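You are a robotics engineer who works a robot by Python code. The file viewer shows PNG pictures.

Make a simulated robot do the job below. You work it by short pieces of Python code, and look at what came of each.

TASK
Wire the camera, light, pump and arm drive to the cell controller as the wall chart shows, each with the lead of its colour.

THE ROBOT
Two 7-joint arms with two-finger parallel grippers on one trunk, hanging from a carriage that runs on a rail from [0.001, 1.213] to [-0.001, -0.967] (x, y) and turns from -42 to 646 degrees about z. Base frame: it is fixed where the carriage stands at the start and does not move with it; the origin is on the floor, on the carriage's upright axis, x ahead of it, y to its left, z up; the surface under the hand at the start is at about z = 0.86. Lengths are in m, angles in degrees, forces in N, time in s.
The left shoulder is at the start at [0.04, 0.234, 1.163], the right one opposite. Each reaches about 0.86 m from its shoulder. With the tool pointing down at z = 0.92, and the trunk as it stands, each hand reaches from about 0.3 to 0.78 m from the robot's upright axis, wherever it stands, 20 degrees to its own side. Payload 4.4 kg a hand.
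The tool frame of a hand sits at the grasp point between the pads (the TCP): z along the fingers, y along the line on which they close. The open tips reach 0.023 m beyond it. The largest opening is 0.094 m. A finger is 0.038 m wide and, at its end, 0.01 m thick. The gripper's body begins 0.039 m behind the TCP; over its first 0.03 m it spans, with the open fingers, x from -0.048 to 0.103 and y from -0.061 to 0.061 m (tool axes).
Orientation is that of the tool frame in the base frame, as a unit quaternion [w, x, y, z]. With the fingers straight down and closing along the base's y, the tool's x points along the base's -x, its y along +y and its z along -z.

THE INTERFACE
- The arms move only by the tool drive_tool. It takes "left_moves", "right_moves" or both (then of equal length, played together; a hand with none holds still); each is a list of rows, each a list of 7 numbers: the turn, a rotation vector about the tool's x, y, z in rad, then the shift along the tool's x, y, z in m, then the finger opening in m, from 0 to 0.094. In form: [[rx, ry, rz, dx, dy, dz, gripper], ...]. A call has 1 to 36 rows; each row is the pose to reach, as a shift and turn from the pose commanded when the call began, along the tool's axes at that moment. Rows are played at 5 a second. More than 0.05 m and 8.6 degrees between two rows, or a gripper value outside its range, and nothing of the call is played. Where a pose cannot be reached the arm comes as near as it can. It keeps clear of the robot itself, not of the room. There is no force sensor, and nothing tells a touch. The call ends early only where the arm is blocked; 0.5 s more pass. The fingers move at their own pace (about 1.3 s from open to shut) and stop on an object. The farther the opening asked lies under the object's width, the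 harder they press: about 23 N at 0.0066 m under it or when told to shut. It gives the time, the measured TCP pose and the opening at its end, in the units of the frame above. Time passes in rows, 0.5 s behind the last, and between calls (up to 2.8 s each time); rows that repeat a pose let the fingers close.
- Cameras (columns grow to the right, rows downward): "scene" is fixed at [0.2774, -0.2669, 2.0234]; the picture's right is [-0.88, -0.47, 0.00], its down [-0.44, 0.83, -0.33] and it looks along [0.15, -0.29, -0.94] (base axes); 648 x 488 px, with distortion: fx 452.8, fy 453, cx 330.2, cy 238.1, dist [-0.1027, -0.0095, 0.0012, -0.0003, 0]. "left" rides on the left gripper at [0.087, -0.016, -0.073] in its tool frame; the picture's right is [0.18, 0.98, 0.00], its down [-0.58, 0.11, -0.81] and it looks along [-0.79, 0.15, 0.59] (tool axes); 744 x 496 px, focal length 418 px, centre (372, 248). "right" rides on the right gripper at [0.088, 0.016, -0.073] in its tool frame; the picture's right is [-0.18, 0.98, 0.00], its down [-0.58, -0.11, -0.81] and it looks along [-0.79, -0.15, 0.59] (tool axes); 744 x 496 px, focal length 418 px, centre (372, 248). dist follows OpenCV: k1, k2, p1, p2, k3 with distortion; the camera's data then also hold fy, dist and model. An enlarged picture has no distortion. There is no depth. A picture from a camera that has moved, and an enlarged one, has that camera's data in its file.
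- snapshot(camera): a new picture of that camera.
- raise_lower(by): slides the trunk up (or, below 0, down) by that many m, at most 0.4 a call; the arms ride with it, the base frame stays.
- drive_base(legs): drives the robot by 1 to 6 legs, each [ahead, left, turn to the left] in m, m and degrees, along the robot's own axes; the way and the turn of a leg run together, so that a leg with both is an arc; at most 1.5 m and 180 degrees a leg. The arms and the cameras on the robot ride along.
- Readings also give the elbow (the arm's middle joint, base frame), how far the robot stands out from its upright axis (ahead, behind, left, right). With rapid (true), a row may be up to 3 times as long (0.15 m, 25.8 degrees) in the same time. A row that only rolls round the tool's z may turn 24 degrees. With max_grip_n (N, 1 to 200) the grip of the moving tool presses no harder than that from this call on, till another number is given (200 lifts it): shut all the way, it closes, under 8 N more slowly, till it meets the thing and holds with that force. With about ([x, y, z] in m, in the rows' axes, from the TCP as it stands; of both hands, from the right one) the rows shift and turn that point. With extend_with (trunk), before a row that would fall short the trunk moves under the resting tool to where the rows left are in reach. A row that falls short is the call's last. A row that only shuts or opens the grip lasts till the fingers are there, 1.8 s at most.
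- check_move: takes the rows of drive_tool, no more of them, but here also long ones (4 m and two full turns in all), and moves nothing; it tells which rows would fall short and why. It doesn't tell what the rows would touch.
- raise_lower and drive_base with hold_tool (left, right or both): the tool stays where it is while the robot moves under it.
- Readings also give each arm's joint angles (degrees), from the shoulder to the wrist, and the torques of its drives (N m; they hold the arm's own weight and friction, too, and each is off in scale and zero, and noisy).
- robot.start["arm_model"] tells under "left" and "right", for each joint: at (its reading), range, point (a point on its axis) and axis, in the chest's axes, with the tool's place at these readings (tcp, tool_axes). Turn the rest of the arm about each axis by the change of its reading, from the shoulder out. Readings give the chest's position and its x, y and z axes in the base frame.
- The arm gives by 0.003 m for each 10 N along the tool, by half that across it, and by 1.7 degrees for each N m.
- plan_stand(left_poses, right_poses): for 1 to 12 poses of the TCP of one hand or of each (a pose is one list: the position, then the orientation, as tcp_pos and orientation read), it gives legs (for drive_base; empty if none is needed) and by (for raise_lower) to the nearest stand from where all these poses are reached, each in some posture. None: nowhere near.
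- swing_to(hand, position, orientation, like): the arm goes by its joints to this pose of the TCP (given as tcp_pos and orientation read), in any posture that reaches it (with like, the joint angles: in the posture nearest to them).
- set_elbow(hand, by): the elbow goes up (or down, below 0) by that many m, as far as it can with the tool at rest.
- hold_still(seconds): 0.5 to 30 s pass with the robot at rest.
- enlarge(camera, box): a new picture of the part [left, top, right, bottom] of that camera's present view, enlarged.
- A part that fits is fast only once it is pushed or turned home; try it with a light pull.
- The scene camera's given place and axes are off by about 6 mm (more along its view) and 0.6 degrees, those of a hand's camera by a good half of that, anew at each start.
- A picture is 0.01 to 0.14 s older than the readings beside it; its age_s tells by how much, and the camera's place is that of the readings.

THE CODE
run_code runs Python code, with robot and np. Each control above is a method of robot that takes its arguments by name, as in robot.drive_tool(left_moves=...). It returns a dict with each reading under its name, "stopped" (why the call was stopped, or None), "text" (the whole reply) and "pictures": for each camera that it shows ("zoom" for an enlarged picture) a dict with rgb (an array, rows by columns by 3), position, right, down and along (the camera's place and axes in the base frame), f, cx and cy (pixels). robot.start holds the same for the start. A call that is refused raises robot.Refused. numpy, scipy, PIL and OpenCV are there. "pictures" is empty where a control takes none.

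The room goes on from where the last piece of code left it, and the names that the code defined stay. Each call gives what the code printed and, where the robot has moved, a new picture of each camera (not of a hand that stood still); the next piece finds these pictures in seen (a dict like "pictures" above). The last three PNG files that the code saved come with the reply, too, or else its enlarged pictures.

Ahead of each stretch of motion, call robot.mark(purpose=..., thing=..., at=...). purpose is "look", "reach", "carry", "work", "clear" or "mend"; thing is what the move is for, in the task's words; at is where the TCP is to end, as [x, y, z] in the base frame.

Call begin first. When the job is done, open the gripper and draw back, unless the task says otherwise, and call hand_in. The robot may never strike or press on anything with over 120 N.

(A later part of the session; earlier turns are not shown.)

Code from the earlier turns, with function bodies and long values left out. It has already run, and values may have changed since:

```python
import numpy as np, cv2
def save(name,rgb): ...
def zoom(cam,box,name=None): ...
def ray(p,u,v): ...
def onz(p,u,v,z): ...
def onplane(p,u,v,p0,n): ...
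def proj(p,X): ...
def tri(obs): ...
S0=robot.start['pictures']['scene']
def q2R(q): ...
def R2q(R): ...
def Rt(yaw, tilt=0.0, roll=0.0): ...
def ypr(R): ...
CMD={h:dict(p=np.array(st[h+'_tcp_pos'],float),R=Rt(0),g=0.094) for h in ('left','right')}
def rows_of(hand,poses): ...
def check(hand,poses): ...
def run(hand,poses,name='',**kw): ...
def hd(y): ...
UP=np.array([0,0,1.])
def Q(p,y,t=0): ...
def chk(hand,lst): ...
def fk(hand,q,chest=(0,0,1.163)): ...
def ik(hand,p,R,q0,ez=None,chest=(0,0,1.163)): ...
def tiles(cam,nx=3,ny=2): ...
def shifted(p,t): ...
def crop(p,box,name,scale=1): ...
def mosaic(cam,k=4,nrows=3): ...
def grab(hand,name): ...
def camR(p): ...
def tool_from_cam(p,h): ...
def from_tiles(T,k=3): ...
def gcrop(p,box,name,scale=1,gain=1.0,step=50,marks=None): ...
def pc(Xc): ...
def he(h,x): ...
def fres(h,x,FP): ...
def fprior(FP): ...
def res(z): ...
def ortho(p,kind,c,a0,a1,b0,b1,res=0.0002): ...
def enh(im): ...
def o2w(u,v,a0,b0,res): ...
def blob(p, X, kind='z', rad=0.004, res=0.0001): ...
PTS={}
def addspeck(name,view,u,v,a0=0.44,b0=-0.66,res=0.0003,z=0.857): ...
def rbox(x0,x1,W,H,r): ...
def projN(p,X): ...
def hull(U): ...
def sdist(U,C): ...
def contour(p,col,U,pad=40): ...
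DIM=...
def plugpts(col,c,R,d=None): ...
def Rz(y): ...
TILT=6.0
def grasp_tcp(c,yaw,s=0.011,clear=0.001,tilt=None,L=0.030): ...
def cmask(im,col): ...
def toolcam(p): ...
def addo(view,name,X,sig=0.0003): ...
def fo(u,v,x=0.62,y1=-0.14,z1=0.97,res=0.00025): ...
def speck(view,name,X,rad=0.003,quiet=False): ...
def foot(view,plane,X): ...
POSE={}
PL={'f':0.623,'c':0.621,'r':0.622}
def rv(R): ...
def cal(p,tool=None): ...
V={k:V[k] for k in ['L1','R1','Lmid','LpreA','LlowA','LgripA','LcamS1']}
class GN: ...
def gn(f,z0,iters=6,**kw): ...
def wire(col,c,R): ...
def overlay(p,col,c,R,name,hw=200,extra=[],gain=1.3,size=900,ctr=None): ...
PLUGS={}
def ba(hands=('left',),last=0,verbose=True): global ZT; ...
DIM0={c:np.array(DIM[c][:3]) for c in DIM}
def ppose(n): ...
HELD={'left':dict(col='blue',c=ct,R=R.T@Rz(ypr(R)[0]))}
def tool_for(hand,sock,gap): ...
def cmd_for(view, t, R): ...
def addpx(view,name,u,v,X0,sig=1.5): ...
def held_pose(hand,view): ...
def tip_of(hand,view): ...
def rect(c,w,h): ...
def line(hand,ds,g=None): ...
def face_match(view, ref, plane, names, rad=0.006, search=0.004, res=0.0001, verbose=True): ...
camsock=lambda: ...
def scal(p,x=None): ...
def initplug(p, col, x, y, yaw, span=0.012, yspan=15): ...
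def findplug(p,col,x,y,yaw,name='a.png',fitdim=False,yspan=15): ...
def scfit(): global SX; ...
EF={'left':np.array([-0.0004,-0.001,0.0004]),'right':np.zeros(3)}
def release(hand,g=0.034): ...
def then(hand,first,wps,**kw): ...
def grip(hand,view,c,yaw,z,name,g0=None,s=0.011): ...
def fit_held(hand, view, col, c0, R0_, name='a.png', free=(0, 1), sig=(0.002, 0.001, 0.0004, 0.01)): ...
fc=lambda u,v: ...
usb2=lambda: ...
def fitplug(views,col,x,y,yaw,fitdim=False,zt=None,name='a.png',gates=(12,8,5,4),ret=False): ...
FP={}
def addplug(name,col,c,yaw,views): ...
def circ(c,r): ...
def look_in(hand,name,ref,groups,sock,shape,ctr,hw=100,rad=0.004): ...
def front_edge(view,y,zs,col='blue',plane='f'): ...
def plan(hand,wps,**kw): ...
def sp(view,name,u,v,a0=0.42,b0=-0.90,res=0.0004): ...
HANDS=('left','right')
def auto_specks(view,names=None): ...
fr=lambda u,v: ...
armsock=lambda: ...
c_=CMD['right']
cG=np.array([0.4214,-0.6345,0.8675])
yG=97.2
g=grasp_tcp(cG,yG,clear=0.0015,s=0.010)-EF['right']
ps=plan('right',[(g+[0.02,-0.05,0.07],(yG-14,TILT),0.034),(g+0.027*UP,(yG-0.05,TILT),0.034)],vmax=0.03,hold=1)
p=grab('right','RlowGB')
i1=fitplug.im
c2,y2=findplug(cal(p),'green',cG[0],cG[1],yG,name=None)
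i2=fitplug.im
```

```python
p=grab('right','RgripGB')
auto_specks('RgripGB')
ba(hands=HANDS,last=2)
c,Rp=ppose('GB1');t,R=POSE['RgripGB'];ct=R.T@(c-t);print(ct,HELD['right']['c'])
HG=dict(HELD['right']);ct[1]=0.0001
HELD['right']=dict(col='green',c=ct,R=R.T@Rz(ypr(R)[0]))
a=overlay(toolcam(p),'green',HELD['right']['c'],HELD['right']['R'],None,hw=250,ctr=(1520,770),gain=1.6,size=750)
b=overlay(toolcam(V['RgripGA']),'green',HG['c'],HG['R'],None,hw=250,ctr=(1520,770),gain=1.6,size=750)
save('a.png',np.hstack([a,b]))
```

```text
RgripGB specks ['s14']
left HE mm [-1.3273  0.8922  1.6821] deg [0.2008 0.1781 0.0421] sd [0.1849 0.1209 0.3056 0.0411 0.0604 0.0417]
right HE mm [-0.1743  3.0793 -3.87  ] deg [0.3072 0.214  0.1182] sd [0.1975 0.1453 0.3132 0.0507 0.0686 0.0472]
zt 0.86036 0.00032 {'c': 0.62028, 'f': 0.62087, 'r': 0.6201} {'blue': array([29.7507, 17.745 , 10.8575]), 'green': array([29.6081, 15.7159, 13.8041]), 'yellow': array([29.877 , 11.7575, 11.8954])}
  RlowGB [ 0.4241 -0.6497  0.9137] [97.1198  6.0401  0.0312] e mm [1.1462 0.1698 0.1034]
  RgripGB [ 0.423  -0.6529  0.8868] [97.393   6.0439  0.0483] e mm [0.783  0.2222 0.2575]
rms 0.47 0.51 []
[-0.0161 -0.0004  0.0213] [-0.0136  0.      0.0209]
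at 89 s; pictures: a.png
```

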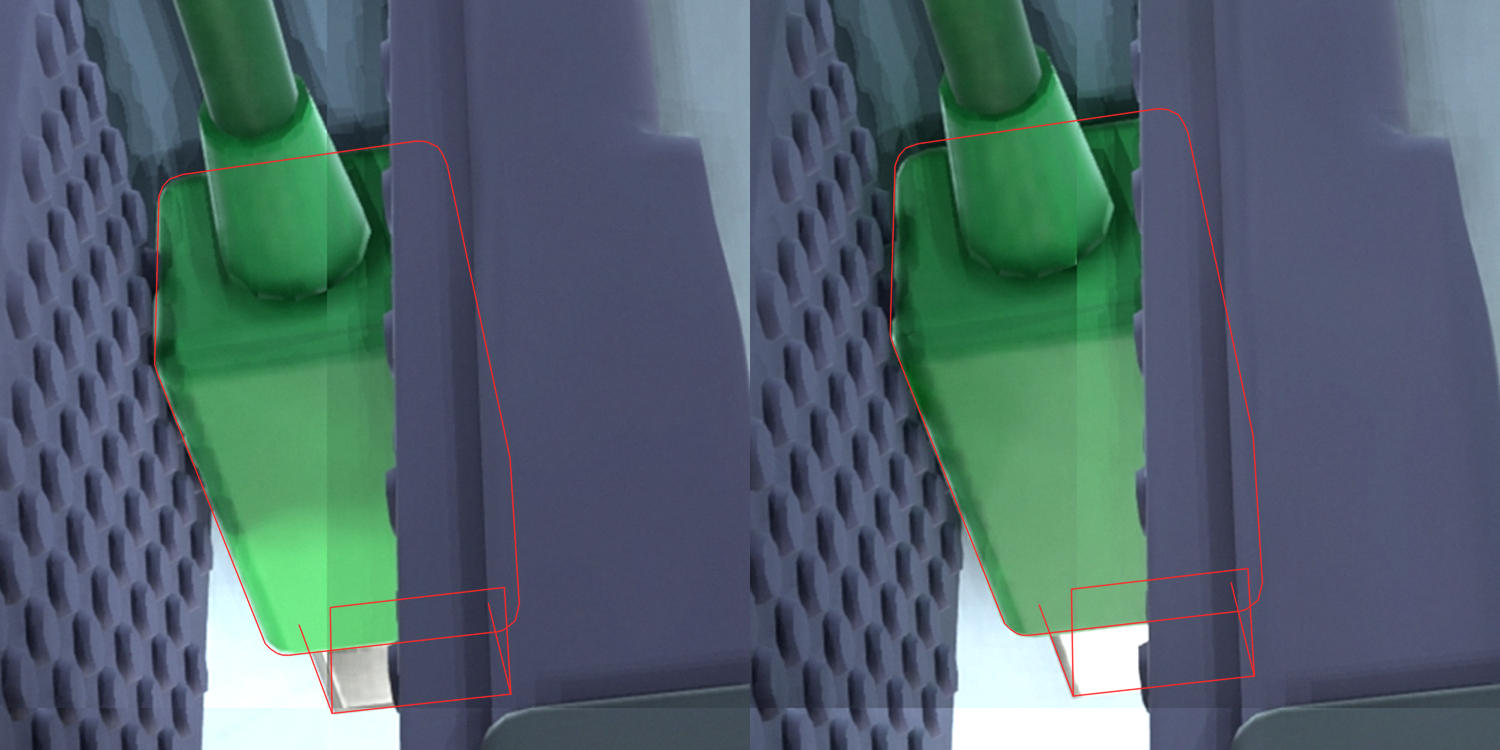

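```python
sock=PTS['c_NET'].copy();print(sock)
t,R=tool_for('right',sock,0.008);pc_=t-np.array([0.0006,-0.0004,-0.0003]);print(pc_,ypr(R))
robot.mark(purpose='carry',thing='green lead to NET',at=[float(x) for x in pc_+[0.02,0,0]])
c=CMD['right']['p']
ps=plan('right',[(c+[0.005,0.0,0.045],(91,TILT),0.0),([0.52,-0.682,0.94],(8,TILT),0.0),(pc_,(-0.05,6.0,-0.1),0.0)],vmax=0.025,hold=1)
print(len(ps),check('right',ps))
r=run('right',ps,'netS')
```

```text
[ 0.6203 -0.69    0.9062]
[ 0.5656 -0.6897  0.926 ] [-0.      6.0439  0.0483]
24 every row is in reach
netS t 93.8 stopped None n 24 tcp [ 0.5654 -0.6892  0.9257] err mm [-0.1644  0.5259 -0.2871] ypr [ 0.1144  6.0737 -0.0061] open 0.0149
   joints [76.7, 31.0, -83.2, 93.9, 73.2, -87.7, 62.4] tq [30.31, 0.27, 8.06, 2.44, -0.03, -0.2, -0.06] elbow [0.3702, -0.9647, 1.0906] chest [-0.0008, -0.564, 1.1631]
at 94 s; pictures: scene, right
```

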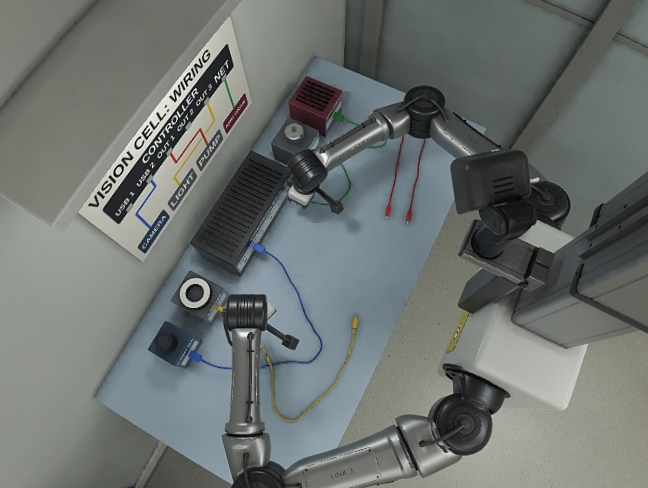

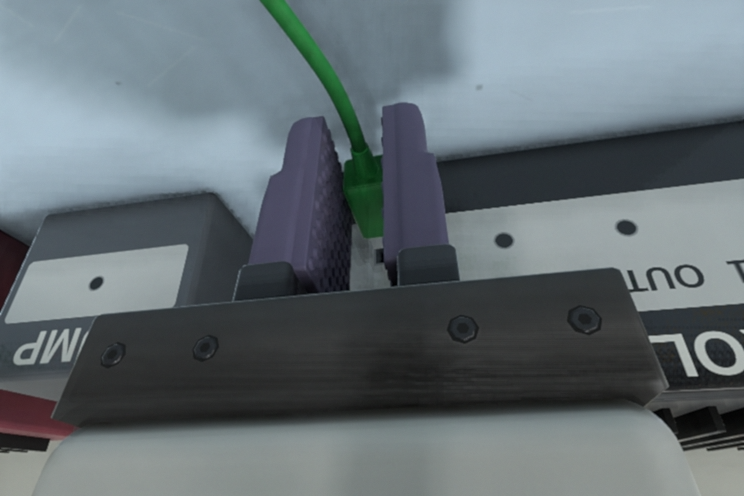

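```python
p=grab('right','RnetS')
face_match('RnetS','Rmid','c',['c_OUT3','c_OUT2','c_d2','c_BR'],rad=0.005)
face_match('RnetS','RcarryG1','r',['r_pTL','r_pBL','r_pump'],rad=0.004)
auto_specks('RnetS')
ba(hands=HANDS,last=1)
print(PTS['c_NET'],'diff mm',(PTS['c_NET']-tip_of('right','RnetS'))*1000)
overlay(cal(p),'green',*held_pose('right','RnetS'),'a.png',hw=120,extra=[rect(PTS['c_NET'],0.0144,0.0108)],ctr=(1510,980),size=900)
a=ortho(cal(p),'x',PL['c'],-0.86,-0.56,0.85,0.97,0.00025)[::-1,::-1]
save('b.png',np.clip(a.astype(float)*1.2,0,255))
```

```text
c_OUT3 0.95 [0.  0.4 0.1]
c_OUT2 0.98 [0.  0.1 0.1]
c_d2 0.36 [ 0.  -0.2 -1.9]
c_BR 0.2 [ 0.  -3.  -2.3]
r_pTL 0.77 [ 0.   1.4 -0.8]
r_pBL 0.83 [0.  1.4 0. ]
r_pump 0.97 [ 0.   1.4 -0.1]
RnetS specks ['s16']
left HE mm [-1.3617  0.892   1.7081] deg [0.2004 0.1824 0.0401] sd [0.1803 0.1207 0.3043 0.041  0.0599 0.0415]
right HE mm [-0.1987  3.0782 -3.83  ] deg [0.3146 0.2105 0.1135] sd [0.1927 0.1417 0.3103 0.0487 0.0673 0.0464]
zt 0.86032 0.00032 {'c': 0.62032, 'f': 0.62089, 'r': 0.62021} {'blue': array([29.749 , 17.7453, 10.8575]), 'green': array([29.6007, 15.7111, 13.8017]), 'yellow': array([29.876 , 11.7574, 11.8955])}
  RnetS [ 0.5664 -0.6901  0.925 ] [0.0267 6.1443 0.001 ] e mm [ 0.7909 -0.3422 -0.9938]
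rms 0.48 0.52 [('RcarryG1', 'c_OUT1', array([-2.7, -0.2]))]
[ 0.6203 -0.6899  0.9062] diff mm [7.816  0.021  0.5891]
at 94 s; pictures: a.png, b.png
```

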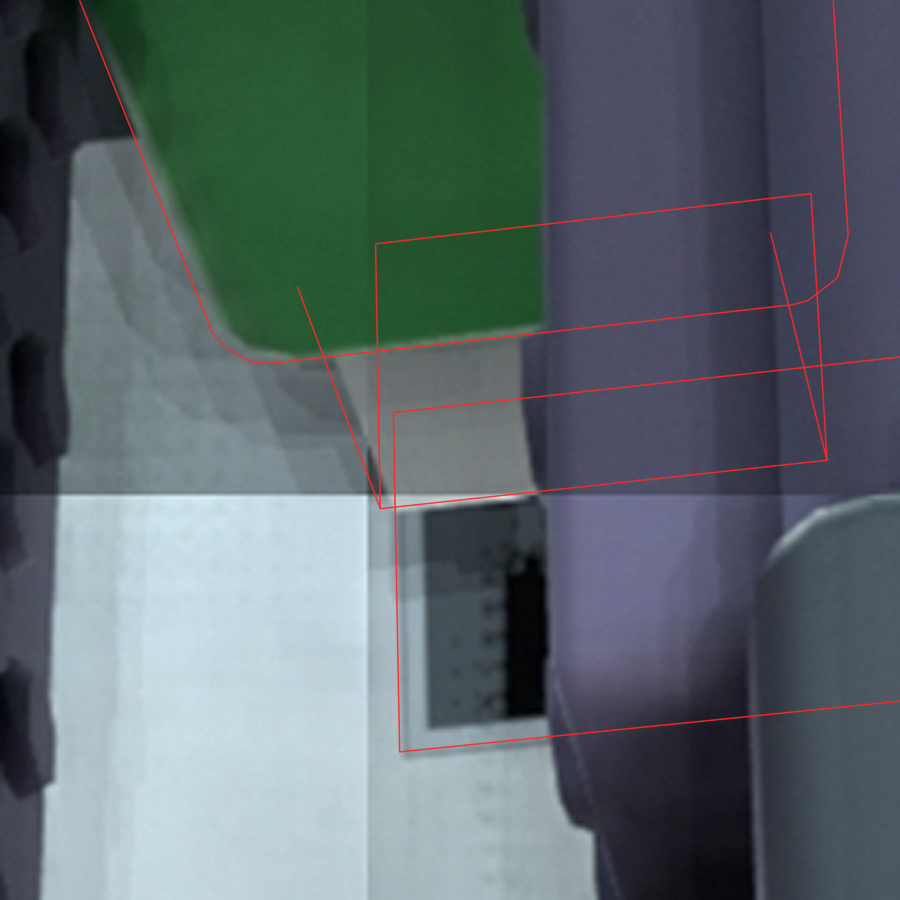

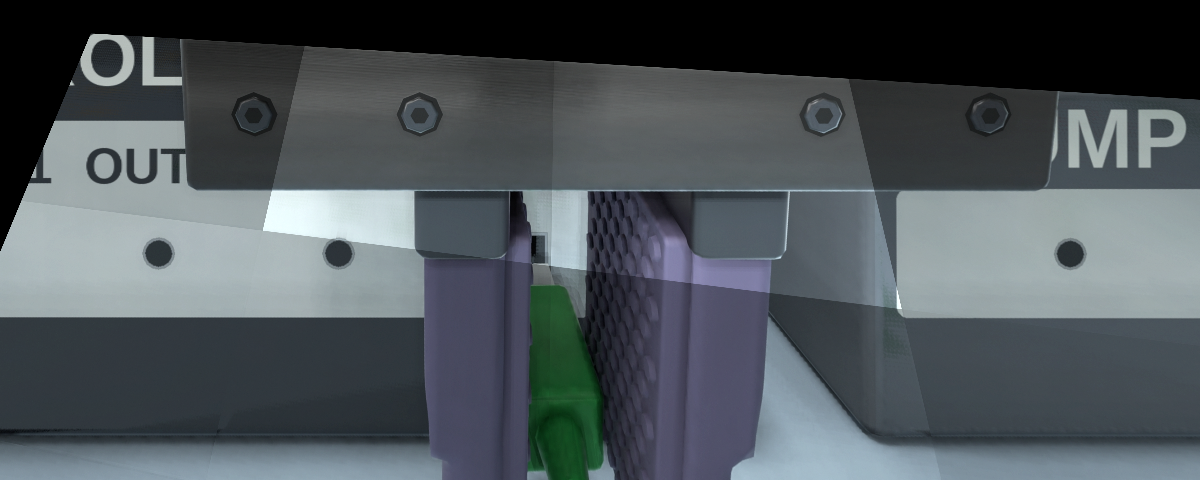

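```python
robot.mark(purpose='work',thing='green plug into NET',at=[0.586,-0.690,0.926])
ps=line('right',[(1.5,-0.1,0.3),(4,-0.1,0.5),(7,-0.1,0.5),(10,-0.1,0.4),(13,0,0.2),(16,0.1,0.1),(19,0.1,0),(22,0.2,-0.2),(25,0.3,-0.4),(27,0.4,-0.6)])
r=run('right',ps,'netI')
```

```text
netI t 96.0 stopped None n 10 tcp [ 0.5853 -0.6895  0.9278] err mm [-7.2644 -0.1741  2.4129] ypr [-0.0056  5.6161 -0.1144] open 0.0149
   joints [78.0, 28.8, -83.7, 87.9, 74.5, -87.2, 58.7] tq [30.85, 1.29, 7.94, -2.6, -1.99, 1.34, -0.21] elbow [0.375, -0.9479, 1.0949] chest [-0.0024, -0.5646, 1.1629]
at 96 s; pictures: scene, right
```

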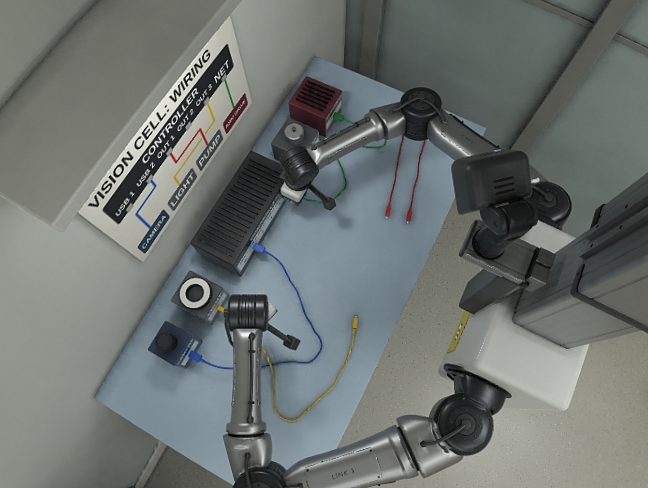

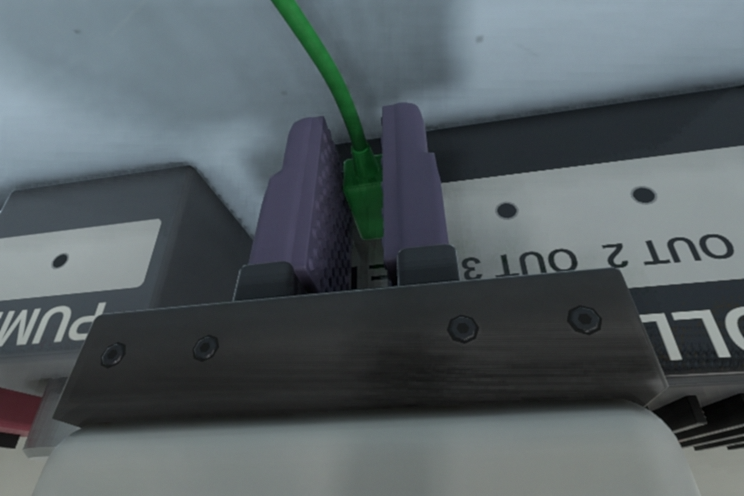

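```python
NG=[('c',['c_OUT3','c_OUT2']),('r',['r_pump','r_pBL'])]
netsock=lambda:PTS['c_NET']+[0,0.0001,0.0002]
look_in('right','RnetI','RnetS',NG,netsock,(0.0144,0.0108),(1500,960),rad=0.005)
```

```text
c_OUT3 0.96 [ 0.   0.1 -0.3]
c_OUT2 0.99 [ 0.   0.4 -0.2]
r_pump 0.99 [ 0.  -1.6 -0.3]
r_pBL 0.8 [ 0.  -1.1 -0.4]
left HE mm [-1.3615  0.9054  1.7153] deg [0.2056 0.1792 0.0437] sd [0.1792 0.1206 0.3042 0.0409 0.0596 0.0415]
right HE mm [-0.2098  3.056  -3.8181] deg [0.3088 0.2112 0.1051] sd [0.1918 0.1409 0.3098 0.0481 0.0671 0.0461]
zt 0.86036 0.00032 {'c': 0.62028, 'f': 0.62087, 'r': 0.62008} {'blue': array([29.746 , 17.7425, 10.8559]), 'green': array([29.6016, 15.7113, 13.8006]), 'yellow': array([29.8725, 11.7545, 11.895 ])}
  RnetI [ 0.5864 -0.6895  0.9261] [ 0.0994  5.635  -0.1381] e mm [-6.1793 -0.219   0.6961]
rms 0.47 0.52 [('RcarryG1', 'c_OUT1', array([-2.6, -0.1]))]
tip [ 0.6323 -0.6894  0.9063] sock-tip mm [-12.0799  -0.4211   0.1256] front edge 5.98
at 96 s; pictures: a.png
```

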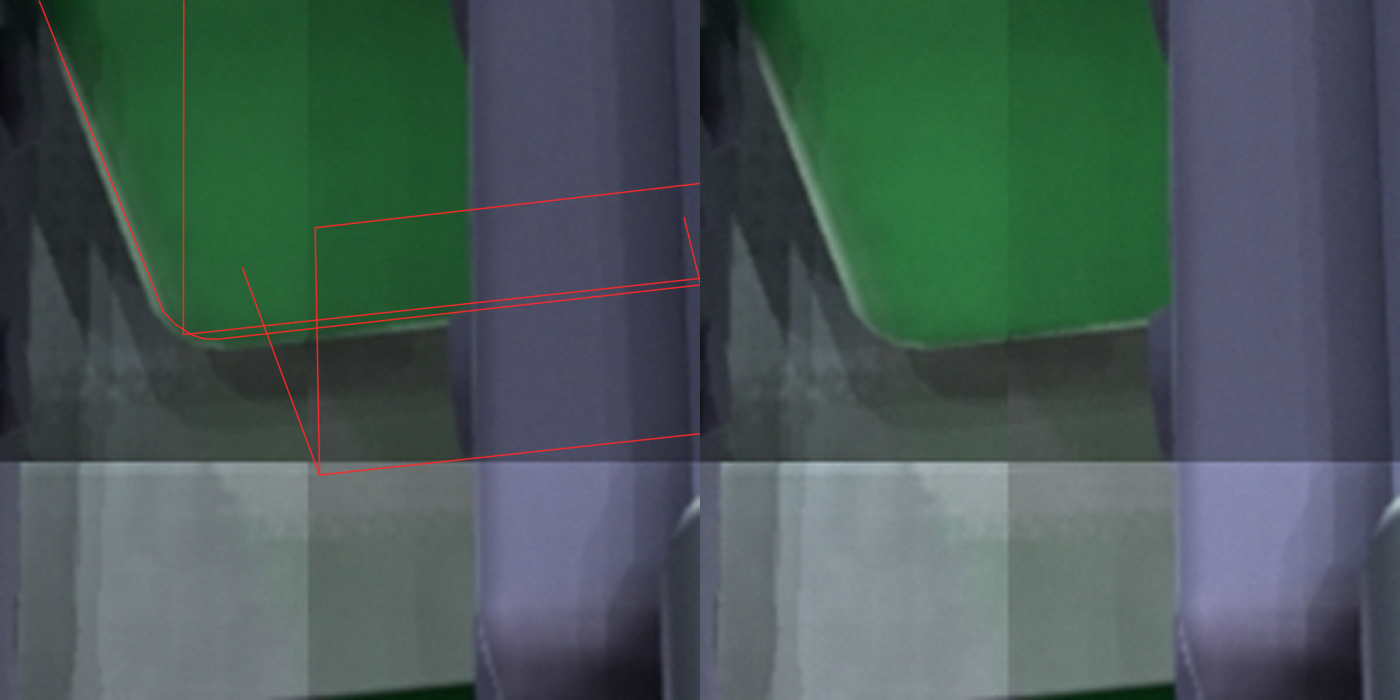

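```python
ps=line('right',[(-3,-0.1,0.4),(-6.4,-0.2,0.8),(-8.8,-0.2,1.0)])
r=run('right',ps,'netP')
```

```text
netP t 96.9 stopped None n 3 tcp [ 0.5851 -0.6894  0.9276] err mm [1.3356 0.1259 1.2129] ypr [-0.0061  6.0737 -0.1144] open 0.0149
   joints [77.7, 29.2, -83.7, 89.0, 74.1, -87.1, 59.5] tq [30.57, -0.03, 8.15, 3.2, 0.39, -0.15, -0.14] elbow [0.376, -0.9559, 1.0929] chest [0.0002, -0.5643, 1.1629]
at 97 s; pictures: scene, left
```

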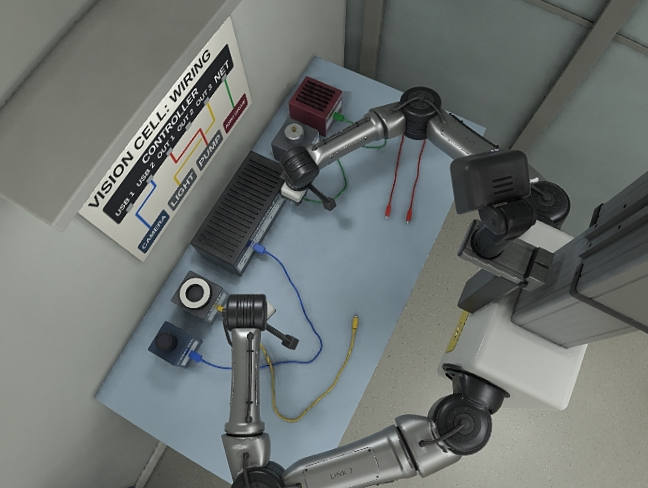

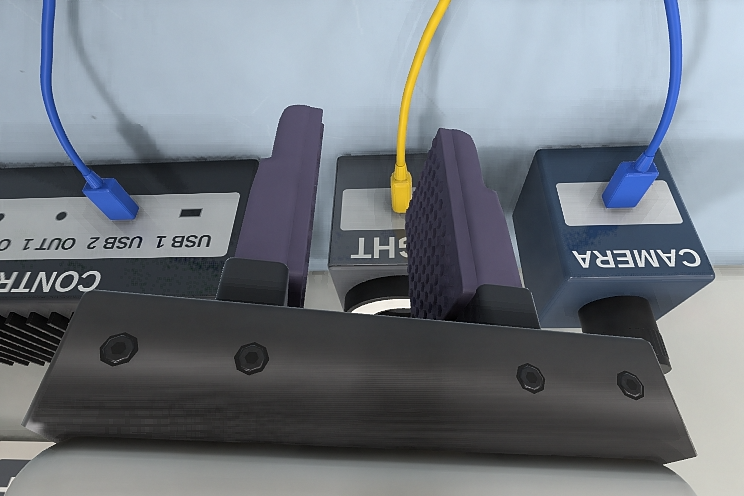

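```python
look_in('right','RnetP','RnetI',NG,netsock,(0.0144,0.0108),(1500,960),rad=0.005)
zs=zoom('scene',[360,185,440,245]);ims=[]
for n,uv in (('RA',(388,211)),('RB',(409,215))):
    c0=onz(scal(S0),*uv,0.866);FP[n]=findplug(scal(zs),'red',c0[0],c0[1],110,name=None);ims.append(fitplug.im)
zs=zoom('scene',[315,295,395,355])
c0=onz(scal(S0),355,323,0.866);FP['YB']=findplug(scal(zs),'yellow',c0[0],c0[1],-68,name=None);ims.append(fitplug.im)
save('b.png',np.hstack(ims))
```

```text
c_OUT3 0.99 [ 0.  -0.9  1.5]
c_OUT2 0.99 [ 0.  -1.3  1.6]
r_pump 1.0 [0.  0.3 1.2]
r_pBL 0.99 [0.  0.1 1.4]
left HE mm [-1.33    0.9067  1.7118] deg [0.208  0.1687 0.0423] sd [0.1784 0.1205 0.304  0.0409 0.0594 0.0414]
right HE mm [-0.1914  3.0538 -3.8261] deg [0.3096 0.2101 0.1024] sd [0.1913 0.1405 0.3094 0.0478 0.067  0.0459]
zt 0.86041 0.00032 {'c': 0.6203, 'f': 0.62087, 'r': 0.62005} {'blue': array([29.7474, 17.741 , 10.8547]), 'green': array([29.5996, 15.7097, 13.7988]), 'yellow': array([29.8745, 11.7543, 11.8944])}
  RnetP [ 0.5861 -0.6895  0.9259] [-0.0046  6.0739 -0.1278] e mm [ 2.3278  0.0143 -0.4546]
rms 0.47 0.52 [('RcarryG1', 'c_OUT1', array([-2.6, -0.1]))]
tip [ 0.6322 -0.6895  0.9065] sock-tip mm [-11.916   -0.4061  -0.0367] front edge 5.92
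red centre [ 0.3526 -0.779 ] yaw 103.8 dims [29.7 11.7 11.8] rms 0.38 n 163
red centre [ 0.2944 -0.7933] yaw 103.83 dims [29.7 11.7 11.8] rms 0.43 n 165
yellow centre [ 0.2962 -0.4575] yaw -70.48 dims [29.8745 11.7543 11.8944] rms 0.68 n 209
at 97 s; pictures: a.png, b.png
```

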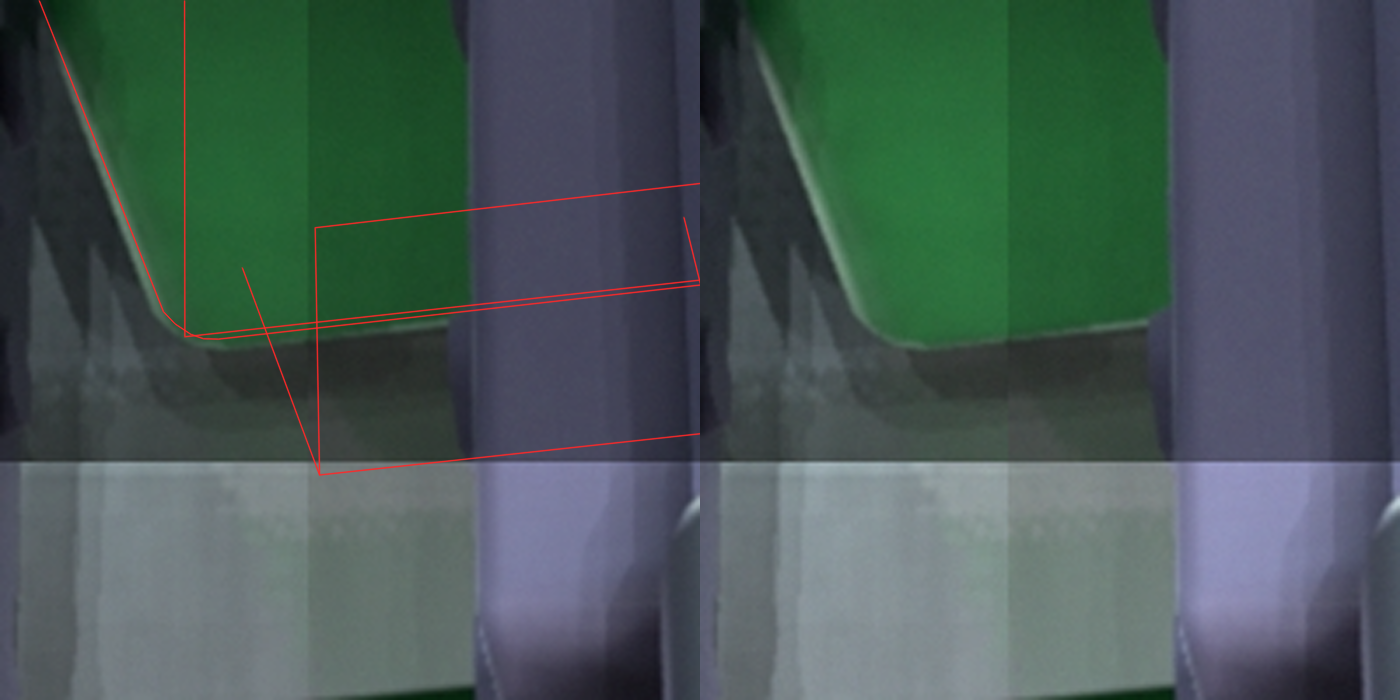

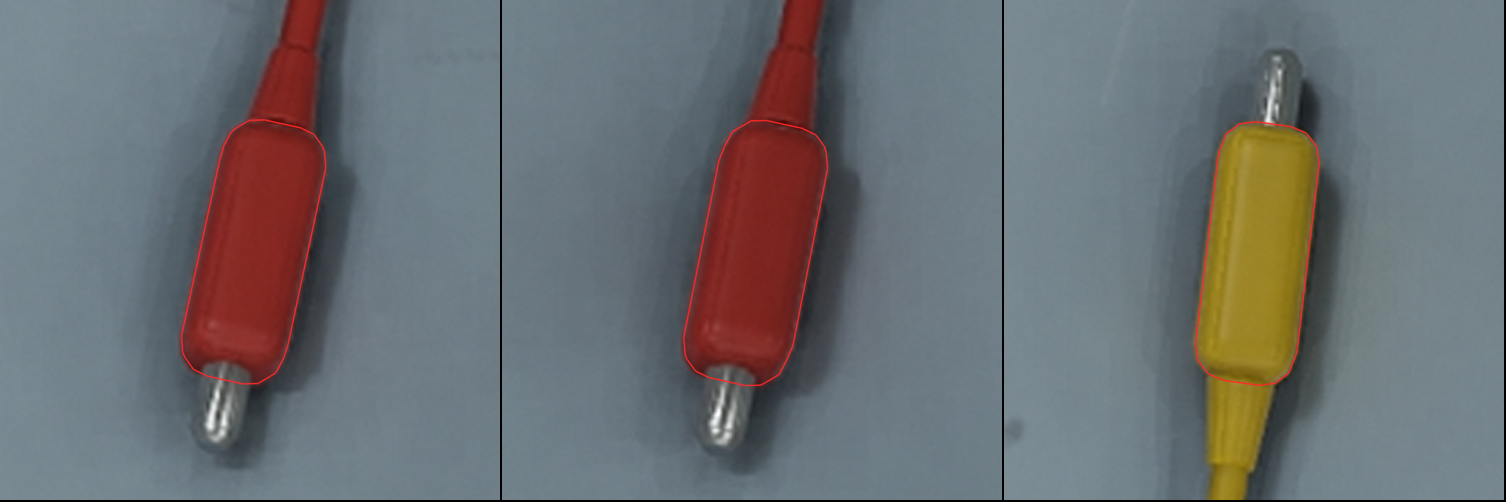

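```python
c_=CMD['right']
robot.mark(purpose='clear',thing='green plug in NET',at=[float(x) for x in c_['p']+[-0.02,0,0.03]])
r=run('right',[(c_['p']+[0.0012,0,0],c_['R'],0.030)]+line('right',[(-1,0,3),(-7,0,14),(-20,-1,29)],g=0.030),'relGB')
cR,yR=FP['RA']
EF['right']=np.array([0.0008,-0.0002,0.0002])
g=grasp_tcp(cR,yR,clear=0.0012)-EF['right'];print(g)
robot.mark(purpose='reach',thing='red lead, first plug',at=[float(x) for x in g])
ps=plan('right',[(g+[0.025,0.005,0.06],(yR-14,TILT),0.030),(g+0.027*UP,(yR,TILT),0.030)],vmax=0.03,hold=1)
print(len(ps),check('right',ps))
r=run('right',ps,'lowRA')
```

```text
relGB t 98.2 stopped None n 4 tcp [ 0.5641 -0.6922  0.9553] err mm [ 0.3356 -1.6741 -0.0871] ypr [-0.0061  6.0737 -0.1144] open 0.0299
   joints [79.3, 31.4, -82.2, 95.1, 75.6, -90.2, 62.8] tq [29.45, 1.4, 8.3, 1.44, 0.03, 0.06, -0.09] elbow [0.3707, -0.968, 1.1056] chest [-0.0002, -0.5642, 1.163]
[ 0.356  -0.7956  0.8863]
23 every row is in reach
lowRA t 102.8 stopped None n 23 tcp [ 0.3558 -0.796   0.9124] err mm [-0.1742 -0.3637 -0.8695] ypr [103.8326   5.8921   0.102 ] open 0.0299
   joints [73.0, 61.9, -88.3, 134.2, 78.2, -81.0, -31.5] tq [18.2, 2.22, 7.22, 2.21, 0.09, -0.09, -0.01] elbow [0.2357, -1.1154, 1.1057] chest [-0.001, -0.5642, 1.1628]
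at 103 s; pictures: scene, right
```

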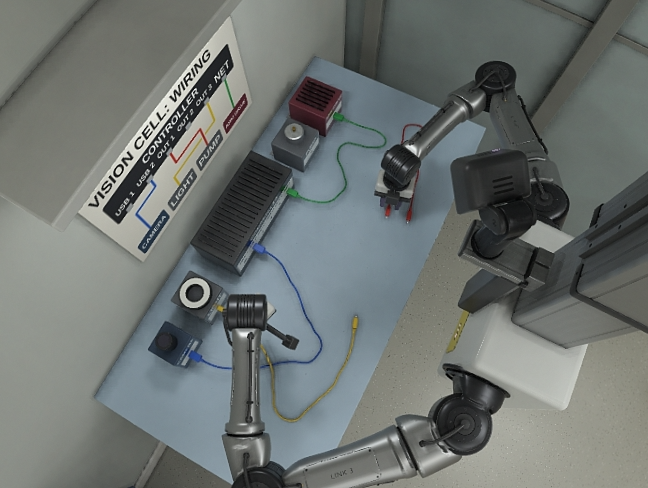

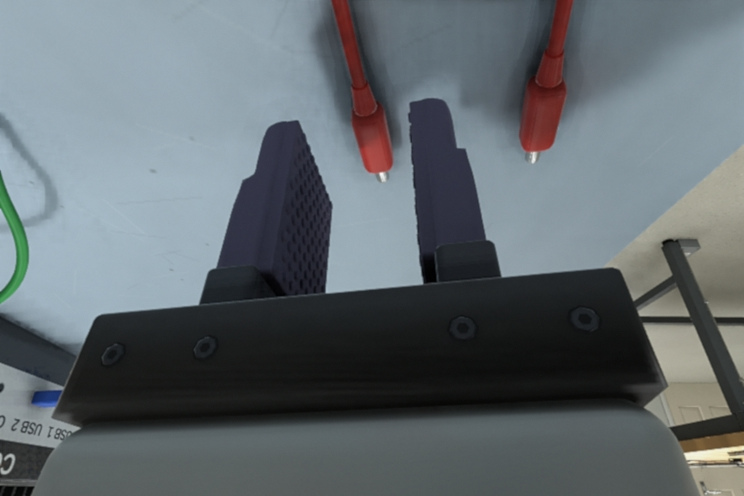

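```python
p=grab('right','RlowRA')
auto_specks('RlowRA')
ba(hands=HANDS,last=1)
DIM['red']=list(DIM['yellow'])
c2,y2=findplug(cal(p),'red',cR[0],cR[1],yR,name=None,fitdim=True,yspan=6);i1=fitplug.im
c2,y2=fitplug([cal(p)],'red',c2[0],c2[1],y2,name=None,gates=(20,12,8,6));i2=fitplug.im
c3,y3=fitplug([cal(p)],'red',*FP['RB'][0][:2],FP['RB'][1],name=None,gates=(30,20,12,8,6));i3=fitplug.im
save('a.png',np.hstack([i1,i2,i3]))
zz=zoom('scene',[265,165,345,225],'b.png')
```

```text
RlowRA specks []
left HE mm [-1.3293  0.9087  1.7113] deg [0.2085 0.169  0.0433] sd [0.1781 0.1204 0.304  0.0409 0.0594 0.0414]
right HE mm [-0.1853  3.0502 -3.8232] deg [0.3081 0.2068 0.1015] sd [0.191  0.1404 0.3093 0.0477 0.0669 0.0459]
zt 0.8604 0.00032 {'c': 0.6203, 'f': 0.62087, 'r': 0.62004} {'blue': array([29.7485, 17.7418, 10.8554]), 'green': array([29.6003, 15.7096, 13.7986]), 'yellow': array([29.8751, 11.7544, 11.895 ])}
  RlowRA [ 0.3563 -0.7967  0.9126] [103.8932   6.013    0.033 ] e mm [ 0.2875 -1.069  -0.7122]
rms 0.47 0.52 [('RcarryG1', 'c_OUT1', array([-2.6, -0.1]))]
red centre [ 0.3524 -0.7783] yaw 103.29 dims [36.0565 11.713   7.2082] rms 1.19 n 571
red centre [ 0.3521 -0.7808] yaw 102.76 dims [29.8751 11.7544 11.895 ] rms 1.94 n 409
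red centre [ 0.2946 -0.7948] yaw 104.37 dims [29.8751 11.7544 11.895 ] rms 2.48 n 588
at 103 s; pictures: a.png, b.png
```

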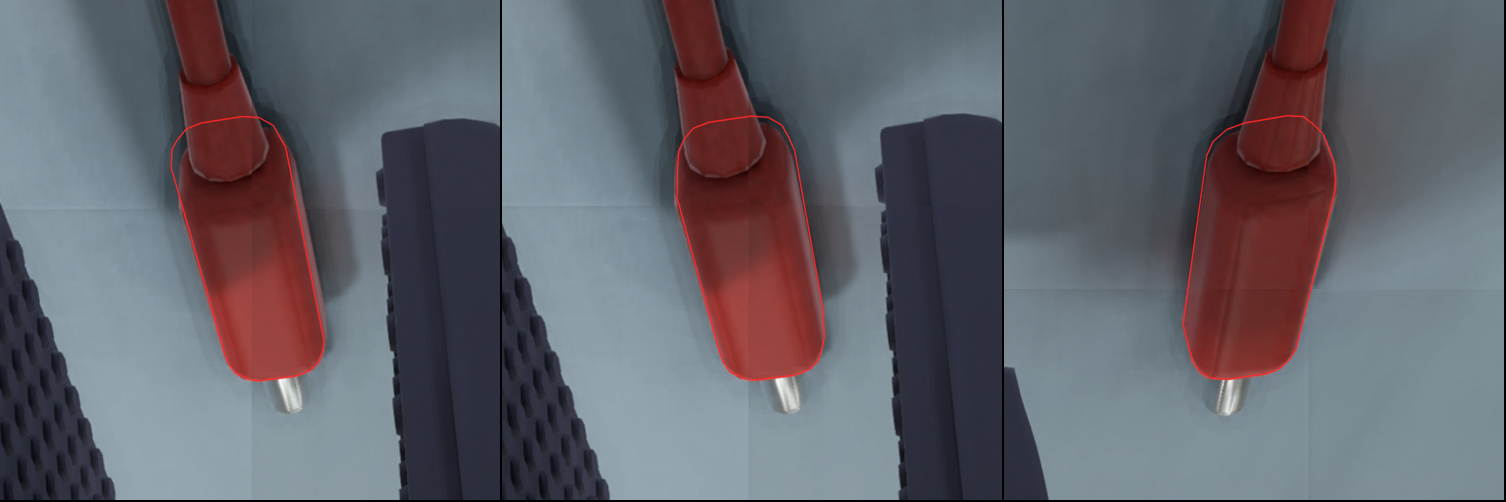

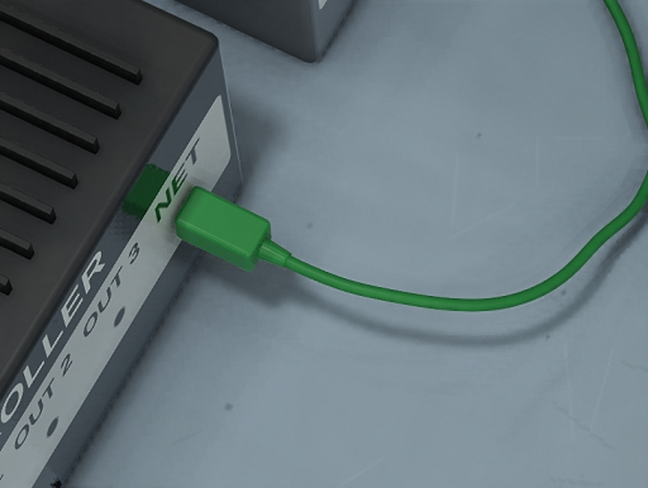

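```python
_cm=cmask
def cmask(im,col):
    if col!='red': return _cm(im,col)
    f=cv2.GaussianBlur(im.astype(np.float32),(0,0),0.8)+4
    return (f[...,0]/f[...,1]>1.15)&(f[...,0]/f[...,2]>1.08)
c2,y2=fitplug([cal(p)],'red',0.3521,-0.7803,103.6,name=None,gates=(20,12,8,6),fitdim=True)
c2,y2=fitplug([cal(p)],'red',0.3521,-0.7803,103.6,name=None,gates=(20,12,8,6));i2=fitplug.im
c3,y3=fitplug([cal(p)],'red',0.2946,-0.7945,103.8,name=None,gates=(20,12,8,6),fitdim=True)
c3,y3=fitplug([cal(p)],'red',0.2946,-0.7945,103.8,name=None,gates=(20,12,8,6));i3=fitplug.im
save('a.png',np.hstack([i2,i3]))
DIM0['red']=np.array(DIM['yellow'][:3])
addplug('RA0','red',c2,y2,['RlowRA']);addplug('RB0','red',c3,y3,['RlowRA'])
ba(hands=HANDS,last=1);print(PLUGS['RA0']['x'],PLUGS['RB0']['x'])
```

```text
red centre [ 0.3521 -0.7803] yaw 103.58 dims [29.6195 11.9978 11.7822] rms 0.59 n 614
red centre [ 0.3522 -0.7804] yaw 103.76 dims [29.8751 11.7544 11.895 ] rms 1.17 n 615
red centre [ 0.2944 -0.7945] yaw 103.43 dims [29.5982 11.8911 11.9775] rms 0.53 n 680
red centre [ 0.2944 -0.7945] yaw 103.32 dims [29.8751 11.7544 11.895 ] rms 0.96 n 681
red centre [ 0.3522 -0.7804] yaw 103.76 dims [29.8751 11.7544 11.895 ] rms 1.17 n 615
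red centre [ 0.2944 -0.7945] yaw 103.32 dims [29.8751 11.7544 11.895 ] rms 0.96 n 681
left HE mm [-1.3281  0.9089  1.7119] deg [0.2086 0.1685 0.0433] sd [0.1781 0.1204 0.3039 0.0409 0.0593 0.0414]
right HE mm [-0.1807  3.0485 -3.8203] deg [0.3075 0.2044 0.1011] sd [0.1909 0.1402 0.3092 0.0477 0.0668 0.0459]
zt 0.8604 0.00032 {'c': 0.6203, 'f': 0.62087, 'r': 0.62004} {'blue': array([29.7484, 17.7416, 10.8553]), 'green': array([29.6007, 15.7095, 13.7986]), 'red': array([29.7099, 12.0139, 11.8383]), 'yellow': array([29.8751, 11.7544, 11.8949])}
  RlowRA [ 0.3563 -0.7967  0.9126] [103.8932   6.0168   0.0348] e mm [ 0.2874 -1.0692 -0.7132]
rms 0.47 0.51 [('RcarryG1', 'c_OUT1', array([-2.6, -0.1]))]
[ 0.3521 -0.7803  1.8087] [ 0.2943 -0.7944  1.8072]
at 103 s; pictures: a.png
```

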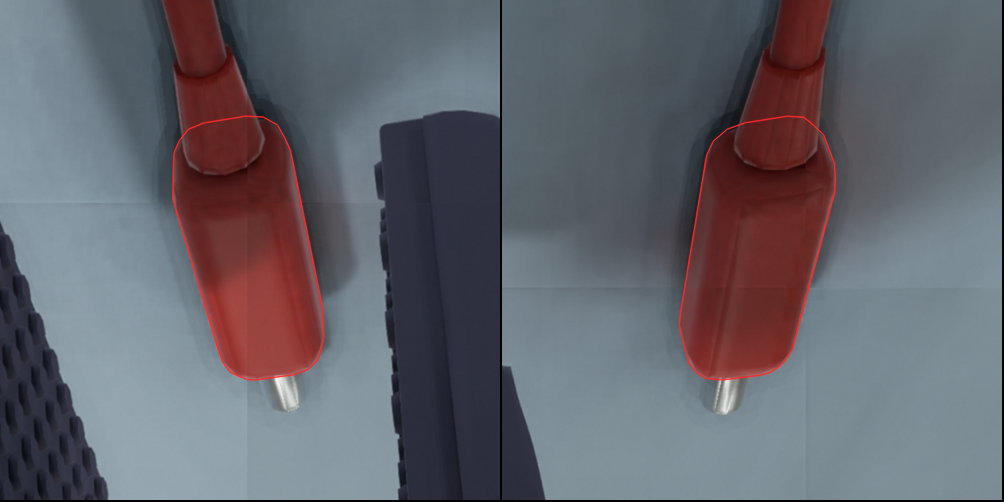

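```python
c,Rp=ppose('RA0')
r=grip('right','RlowRA',c,103.7,0.8866,'gripRA',g0=0.026,s=0.0105)
```

```text
shift mm [ -0.1689   0.0921 -26.6695] yaw 103.61178246032682
gripRA t 104.8 stopped None n 6 tcp [ 0.3553 -0.7967  0.8868] err mm [-0.5053 -1.1557  0.2   ] ypr [103.5763   6.1206   0.0058] open 0.0113
   joints [70.0, 61.3, -89.7, 132.9, 74.4, -78.8, -31.5] tq [18.72, 2.02, 6.52, 3.06, 0.09, -0.08, -0.03] elbow [0.2363, -1.1147, 1.0939] chest [-0.0009, -0.5641, 1.1628]
at 105 s; pictures: scene, right
```

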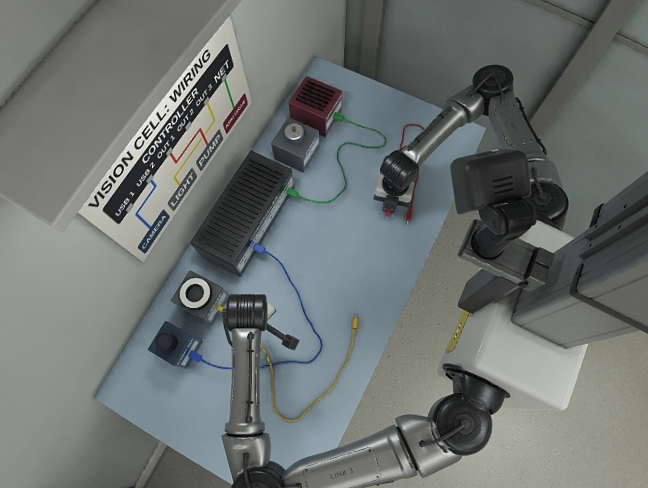

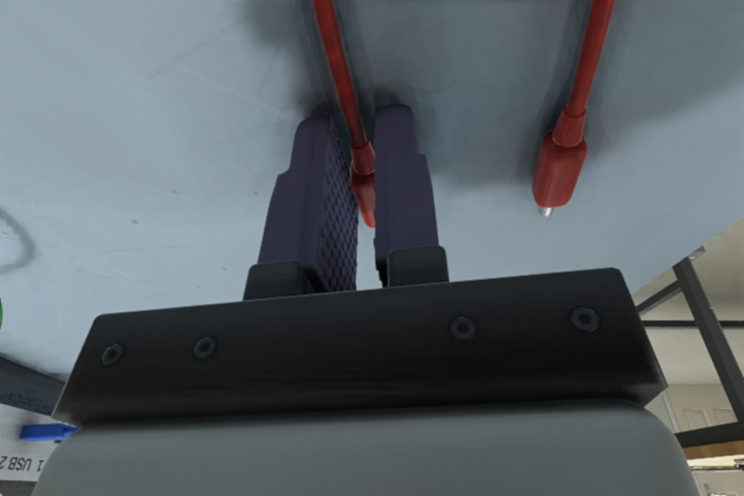

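```python
p=grab('right','RgripRA')
ba(hands=HANDS,verbose=False)
addplug('RB0','red',[0.2943,-0.7944],103.5,['RgripRA'])
ba(hands=HANDS,last=2)
c,Rp=ppose('RA0');t,R=POSE['RgripRA'];ct=R.T@(c-t);print(ct)
ct[1]=0.0001
HELD['right']=dict(col='red',c=ct,R=R.T@Rz(ypr(R)[0]))
overlay(toolcam(p),'red',HELD['right']['c'],HELD['right']['R'],'a.png',hw=250,ctr=(1490,770),gain=1.6)
```

```text
red centre [ 0.2953 -0.7955] yaw 104.13 dims [29.7264 12.0195 11.8459] rms 1.66 n 683
left HE mm [-1.3307  0.9086  1.7022] deg [0.208  0.1734 0.0437] sd [0.178  0.1204 0.3039 0.0409 0.0593 0.0414]
right HE mm [-0.1777  3.0499 -3.8322] deg [0.3081 0.2068 0.1016] sd [0.1905 0.1399 0.3091 0.0475 0.0665 0.0458]
zt 0.86037 0.00032 {'c': 0.6203, 'f': 0.62087, 'r': 0.62003} {'blue': array([29.7499, 17.7438, 10.8574]), 'green': array([29.6055, 15.7128, 13.8024]), 'red': array([29.6903, 11.982 , 11.842 ]), 'yellow': array([29.8756, 11.7552, 11.8969])}
  RlowRA [ 0.3563 -0.7967  0.9124] [103.8885   6.0314   0.0104] e mm [ 0.3489 -1.1072 -0.8292]
  RgripRA [ 0.3556 -0.7965  0.8866] [103.6571   6.0967   0.0518] e mm [-0.247  -0.9171 -0.0458]
rms 0.47 0.51 [('RcarryG1', 'c_OUT1', array([-2.6, -0.1]))]
[-0.0142 -0.0005  0.0219]
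at 105 s; pictures: a.png
```

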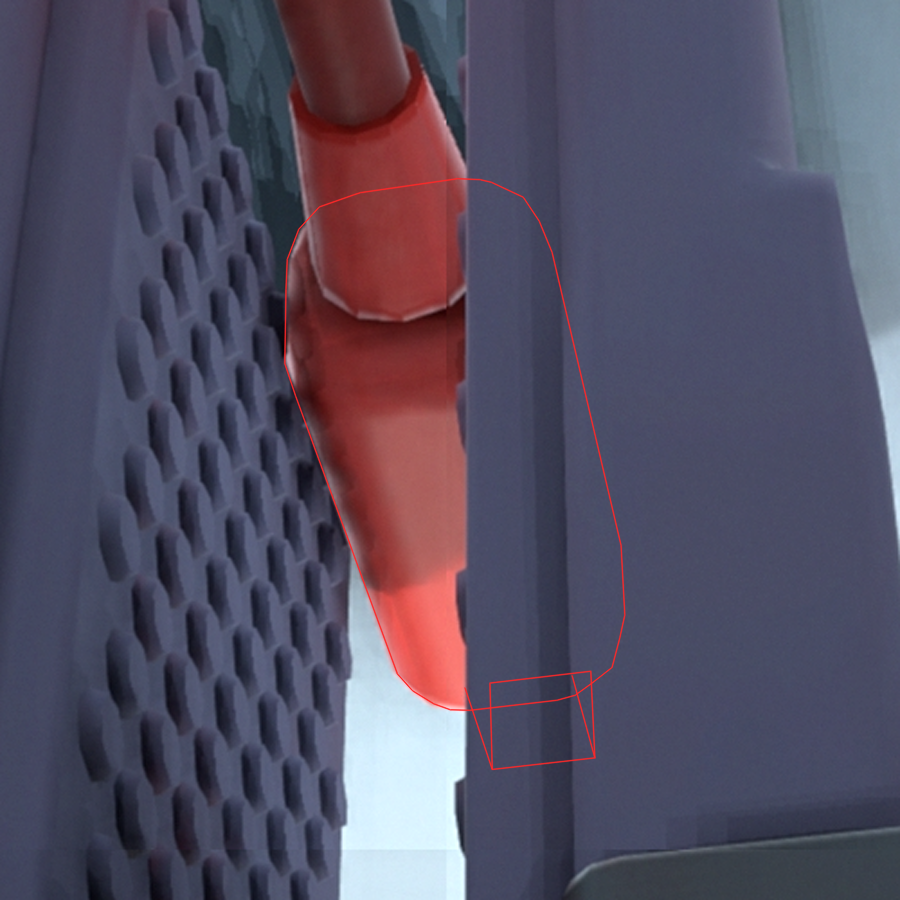

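```python
sock=PTS['r_pump'].copy();print(sock)
t,R=tool_for('right',sock,0.007);pc_=t-np.array([0.0008,-0.0005,-0.001]);print(pc_,ypr(R))
robot.mark(purpose='carry',thing='red lead to the pump',at=[float(x) for x in pc_+[0.016,0,0]])
c=CMD['right']['p']
ps=plan('right',[(c+[0.008,0.0,0.055],(98,TILT),0.0),([0.515,-0.822,0.955],(10,TILT),0.0),(pc_,(-0.05,6.0,-0.05),0.0)],vmax=0.025,hold=1)
print(len(ps),check('right',ps))
r=run('right',ps,'pumpS')
```

```text
[ 0.62   -0.8278  0.9065]
[ 0.5714 -0.8274  0.9277] [-0.      6.0967  0.0518]
26 every row is in reach
pumpS t 110.5 stopped None n 26 tcp [ 0.5722 -0.8267  0.9275] err mm [ 0.7663  0.7162 -0.24  ] ypr [-0.1326  6.0741 -0.3371] open 0.0112
   joints [76.7, 46.4, -82.6, 94.9, 76.0, -84.7, 48.5] tq [28.24, 1.33, 8.11, 1.65, 0.03, -0.13, -0.03] elbow [0.3149, -1.0446, 1.1023] chest [-0.0009, -0.5641, 1.1632]
at 110 s; pictures: scene, right
```

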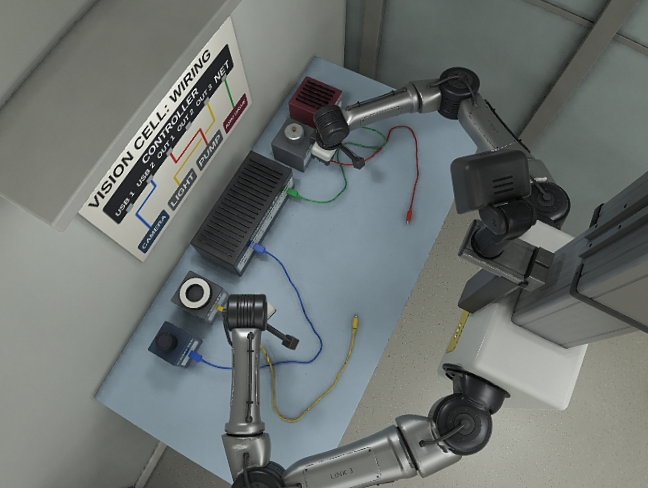

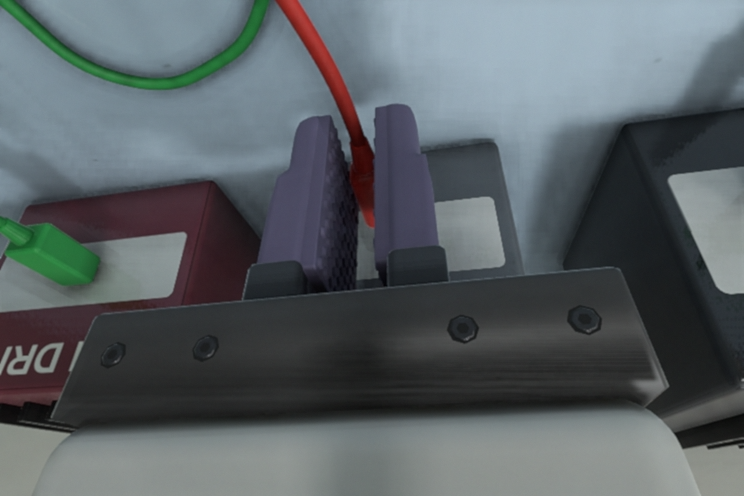

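```python
p=grab('right','RpumpS')
face_match('RpumpS','RnetS','r',['r_pBL'],rad=0.003)
face_match('RpumpS','RarmS','r',['r_pBR','r_pTR','r_aBL','r_aTL'],rad=0.003)
face_match('RpumpS','Rmid','c',['c_BR'],rad=0.003)
auto_specks('RpumpS')
a=ortho(cal(p),'x',PL['r'],-0.99,-0.68,0.85,0.97,0.00025)[::-1,::-1]
save('b.png',np.clip(a.astype(float)*1.2,0,255))
```

```text
r_pBL 0.85 [0.  0.1 0.4]
r_pBR 0.36 [0.  3.3 2.8]
r_pTR 0.23 [ 0.  -3.4 -2.3]
r_aBL 0.98 [0.  0.2 0.7]
r_aTL 0.81 [0.  0.3 0.6]
c_BR 0.99 [0.  0.3 0.6]
RpumpS specks ['s12']
at 110 s; pictures: b.png
```

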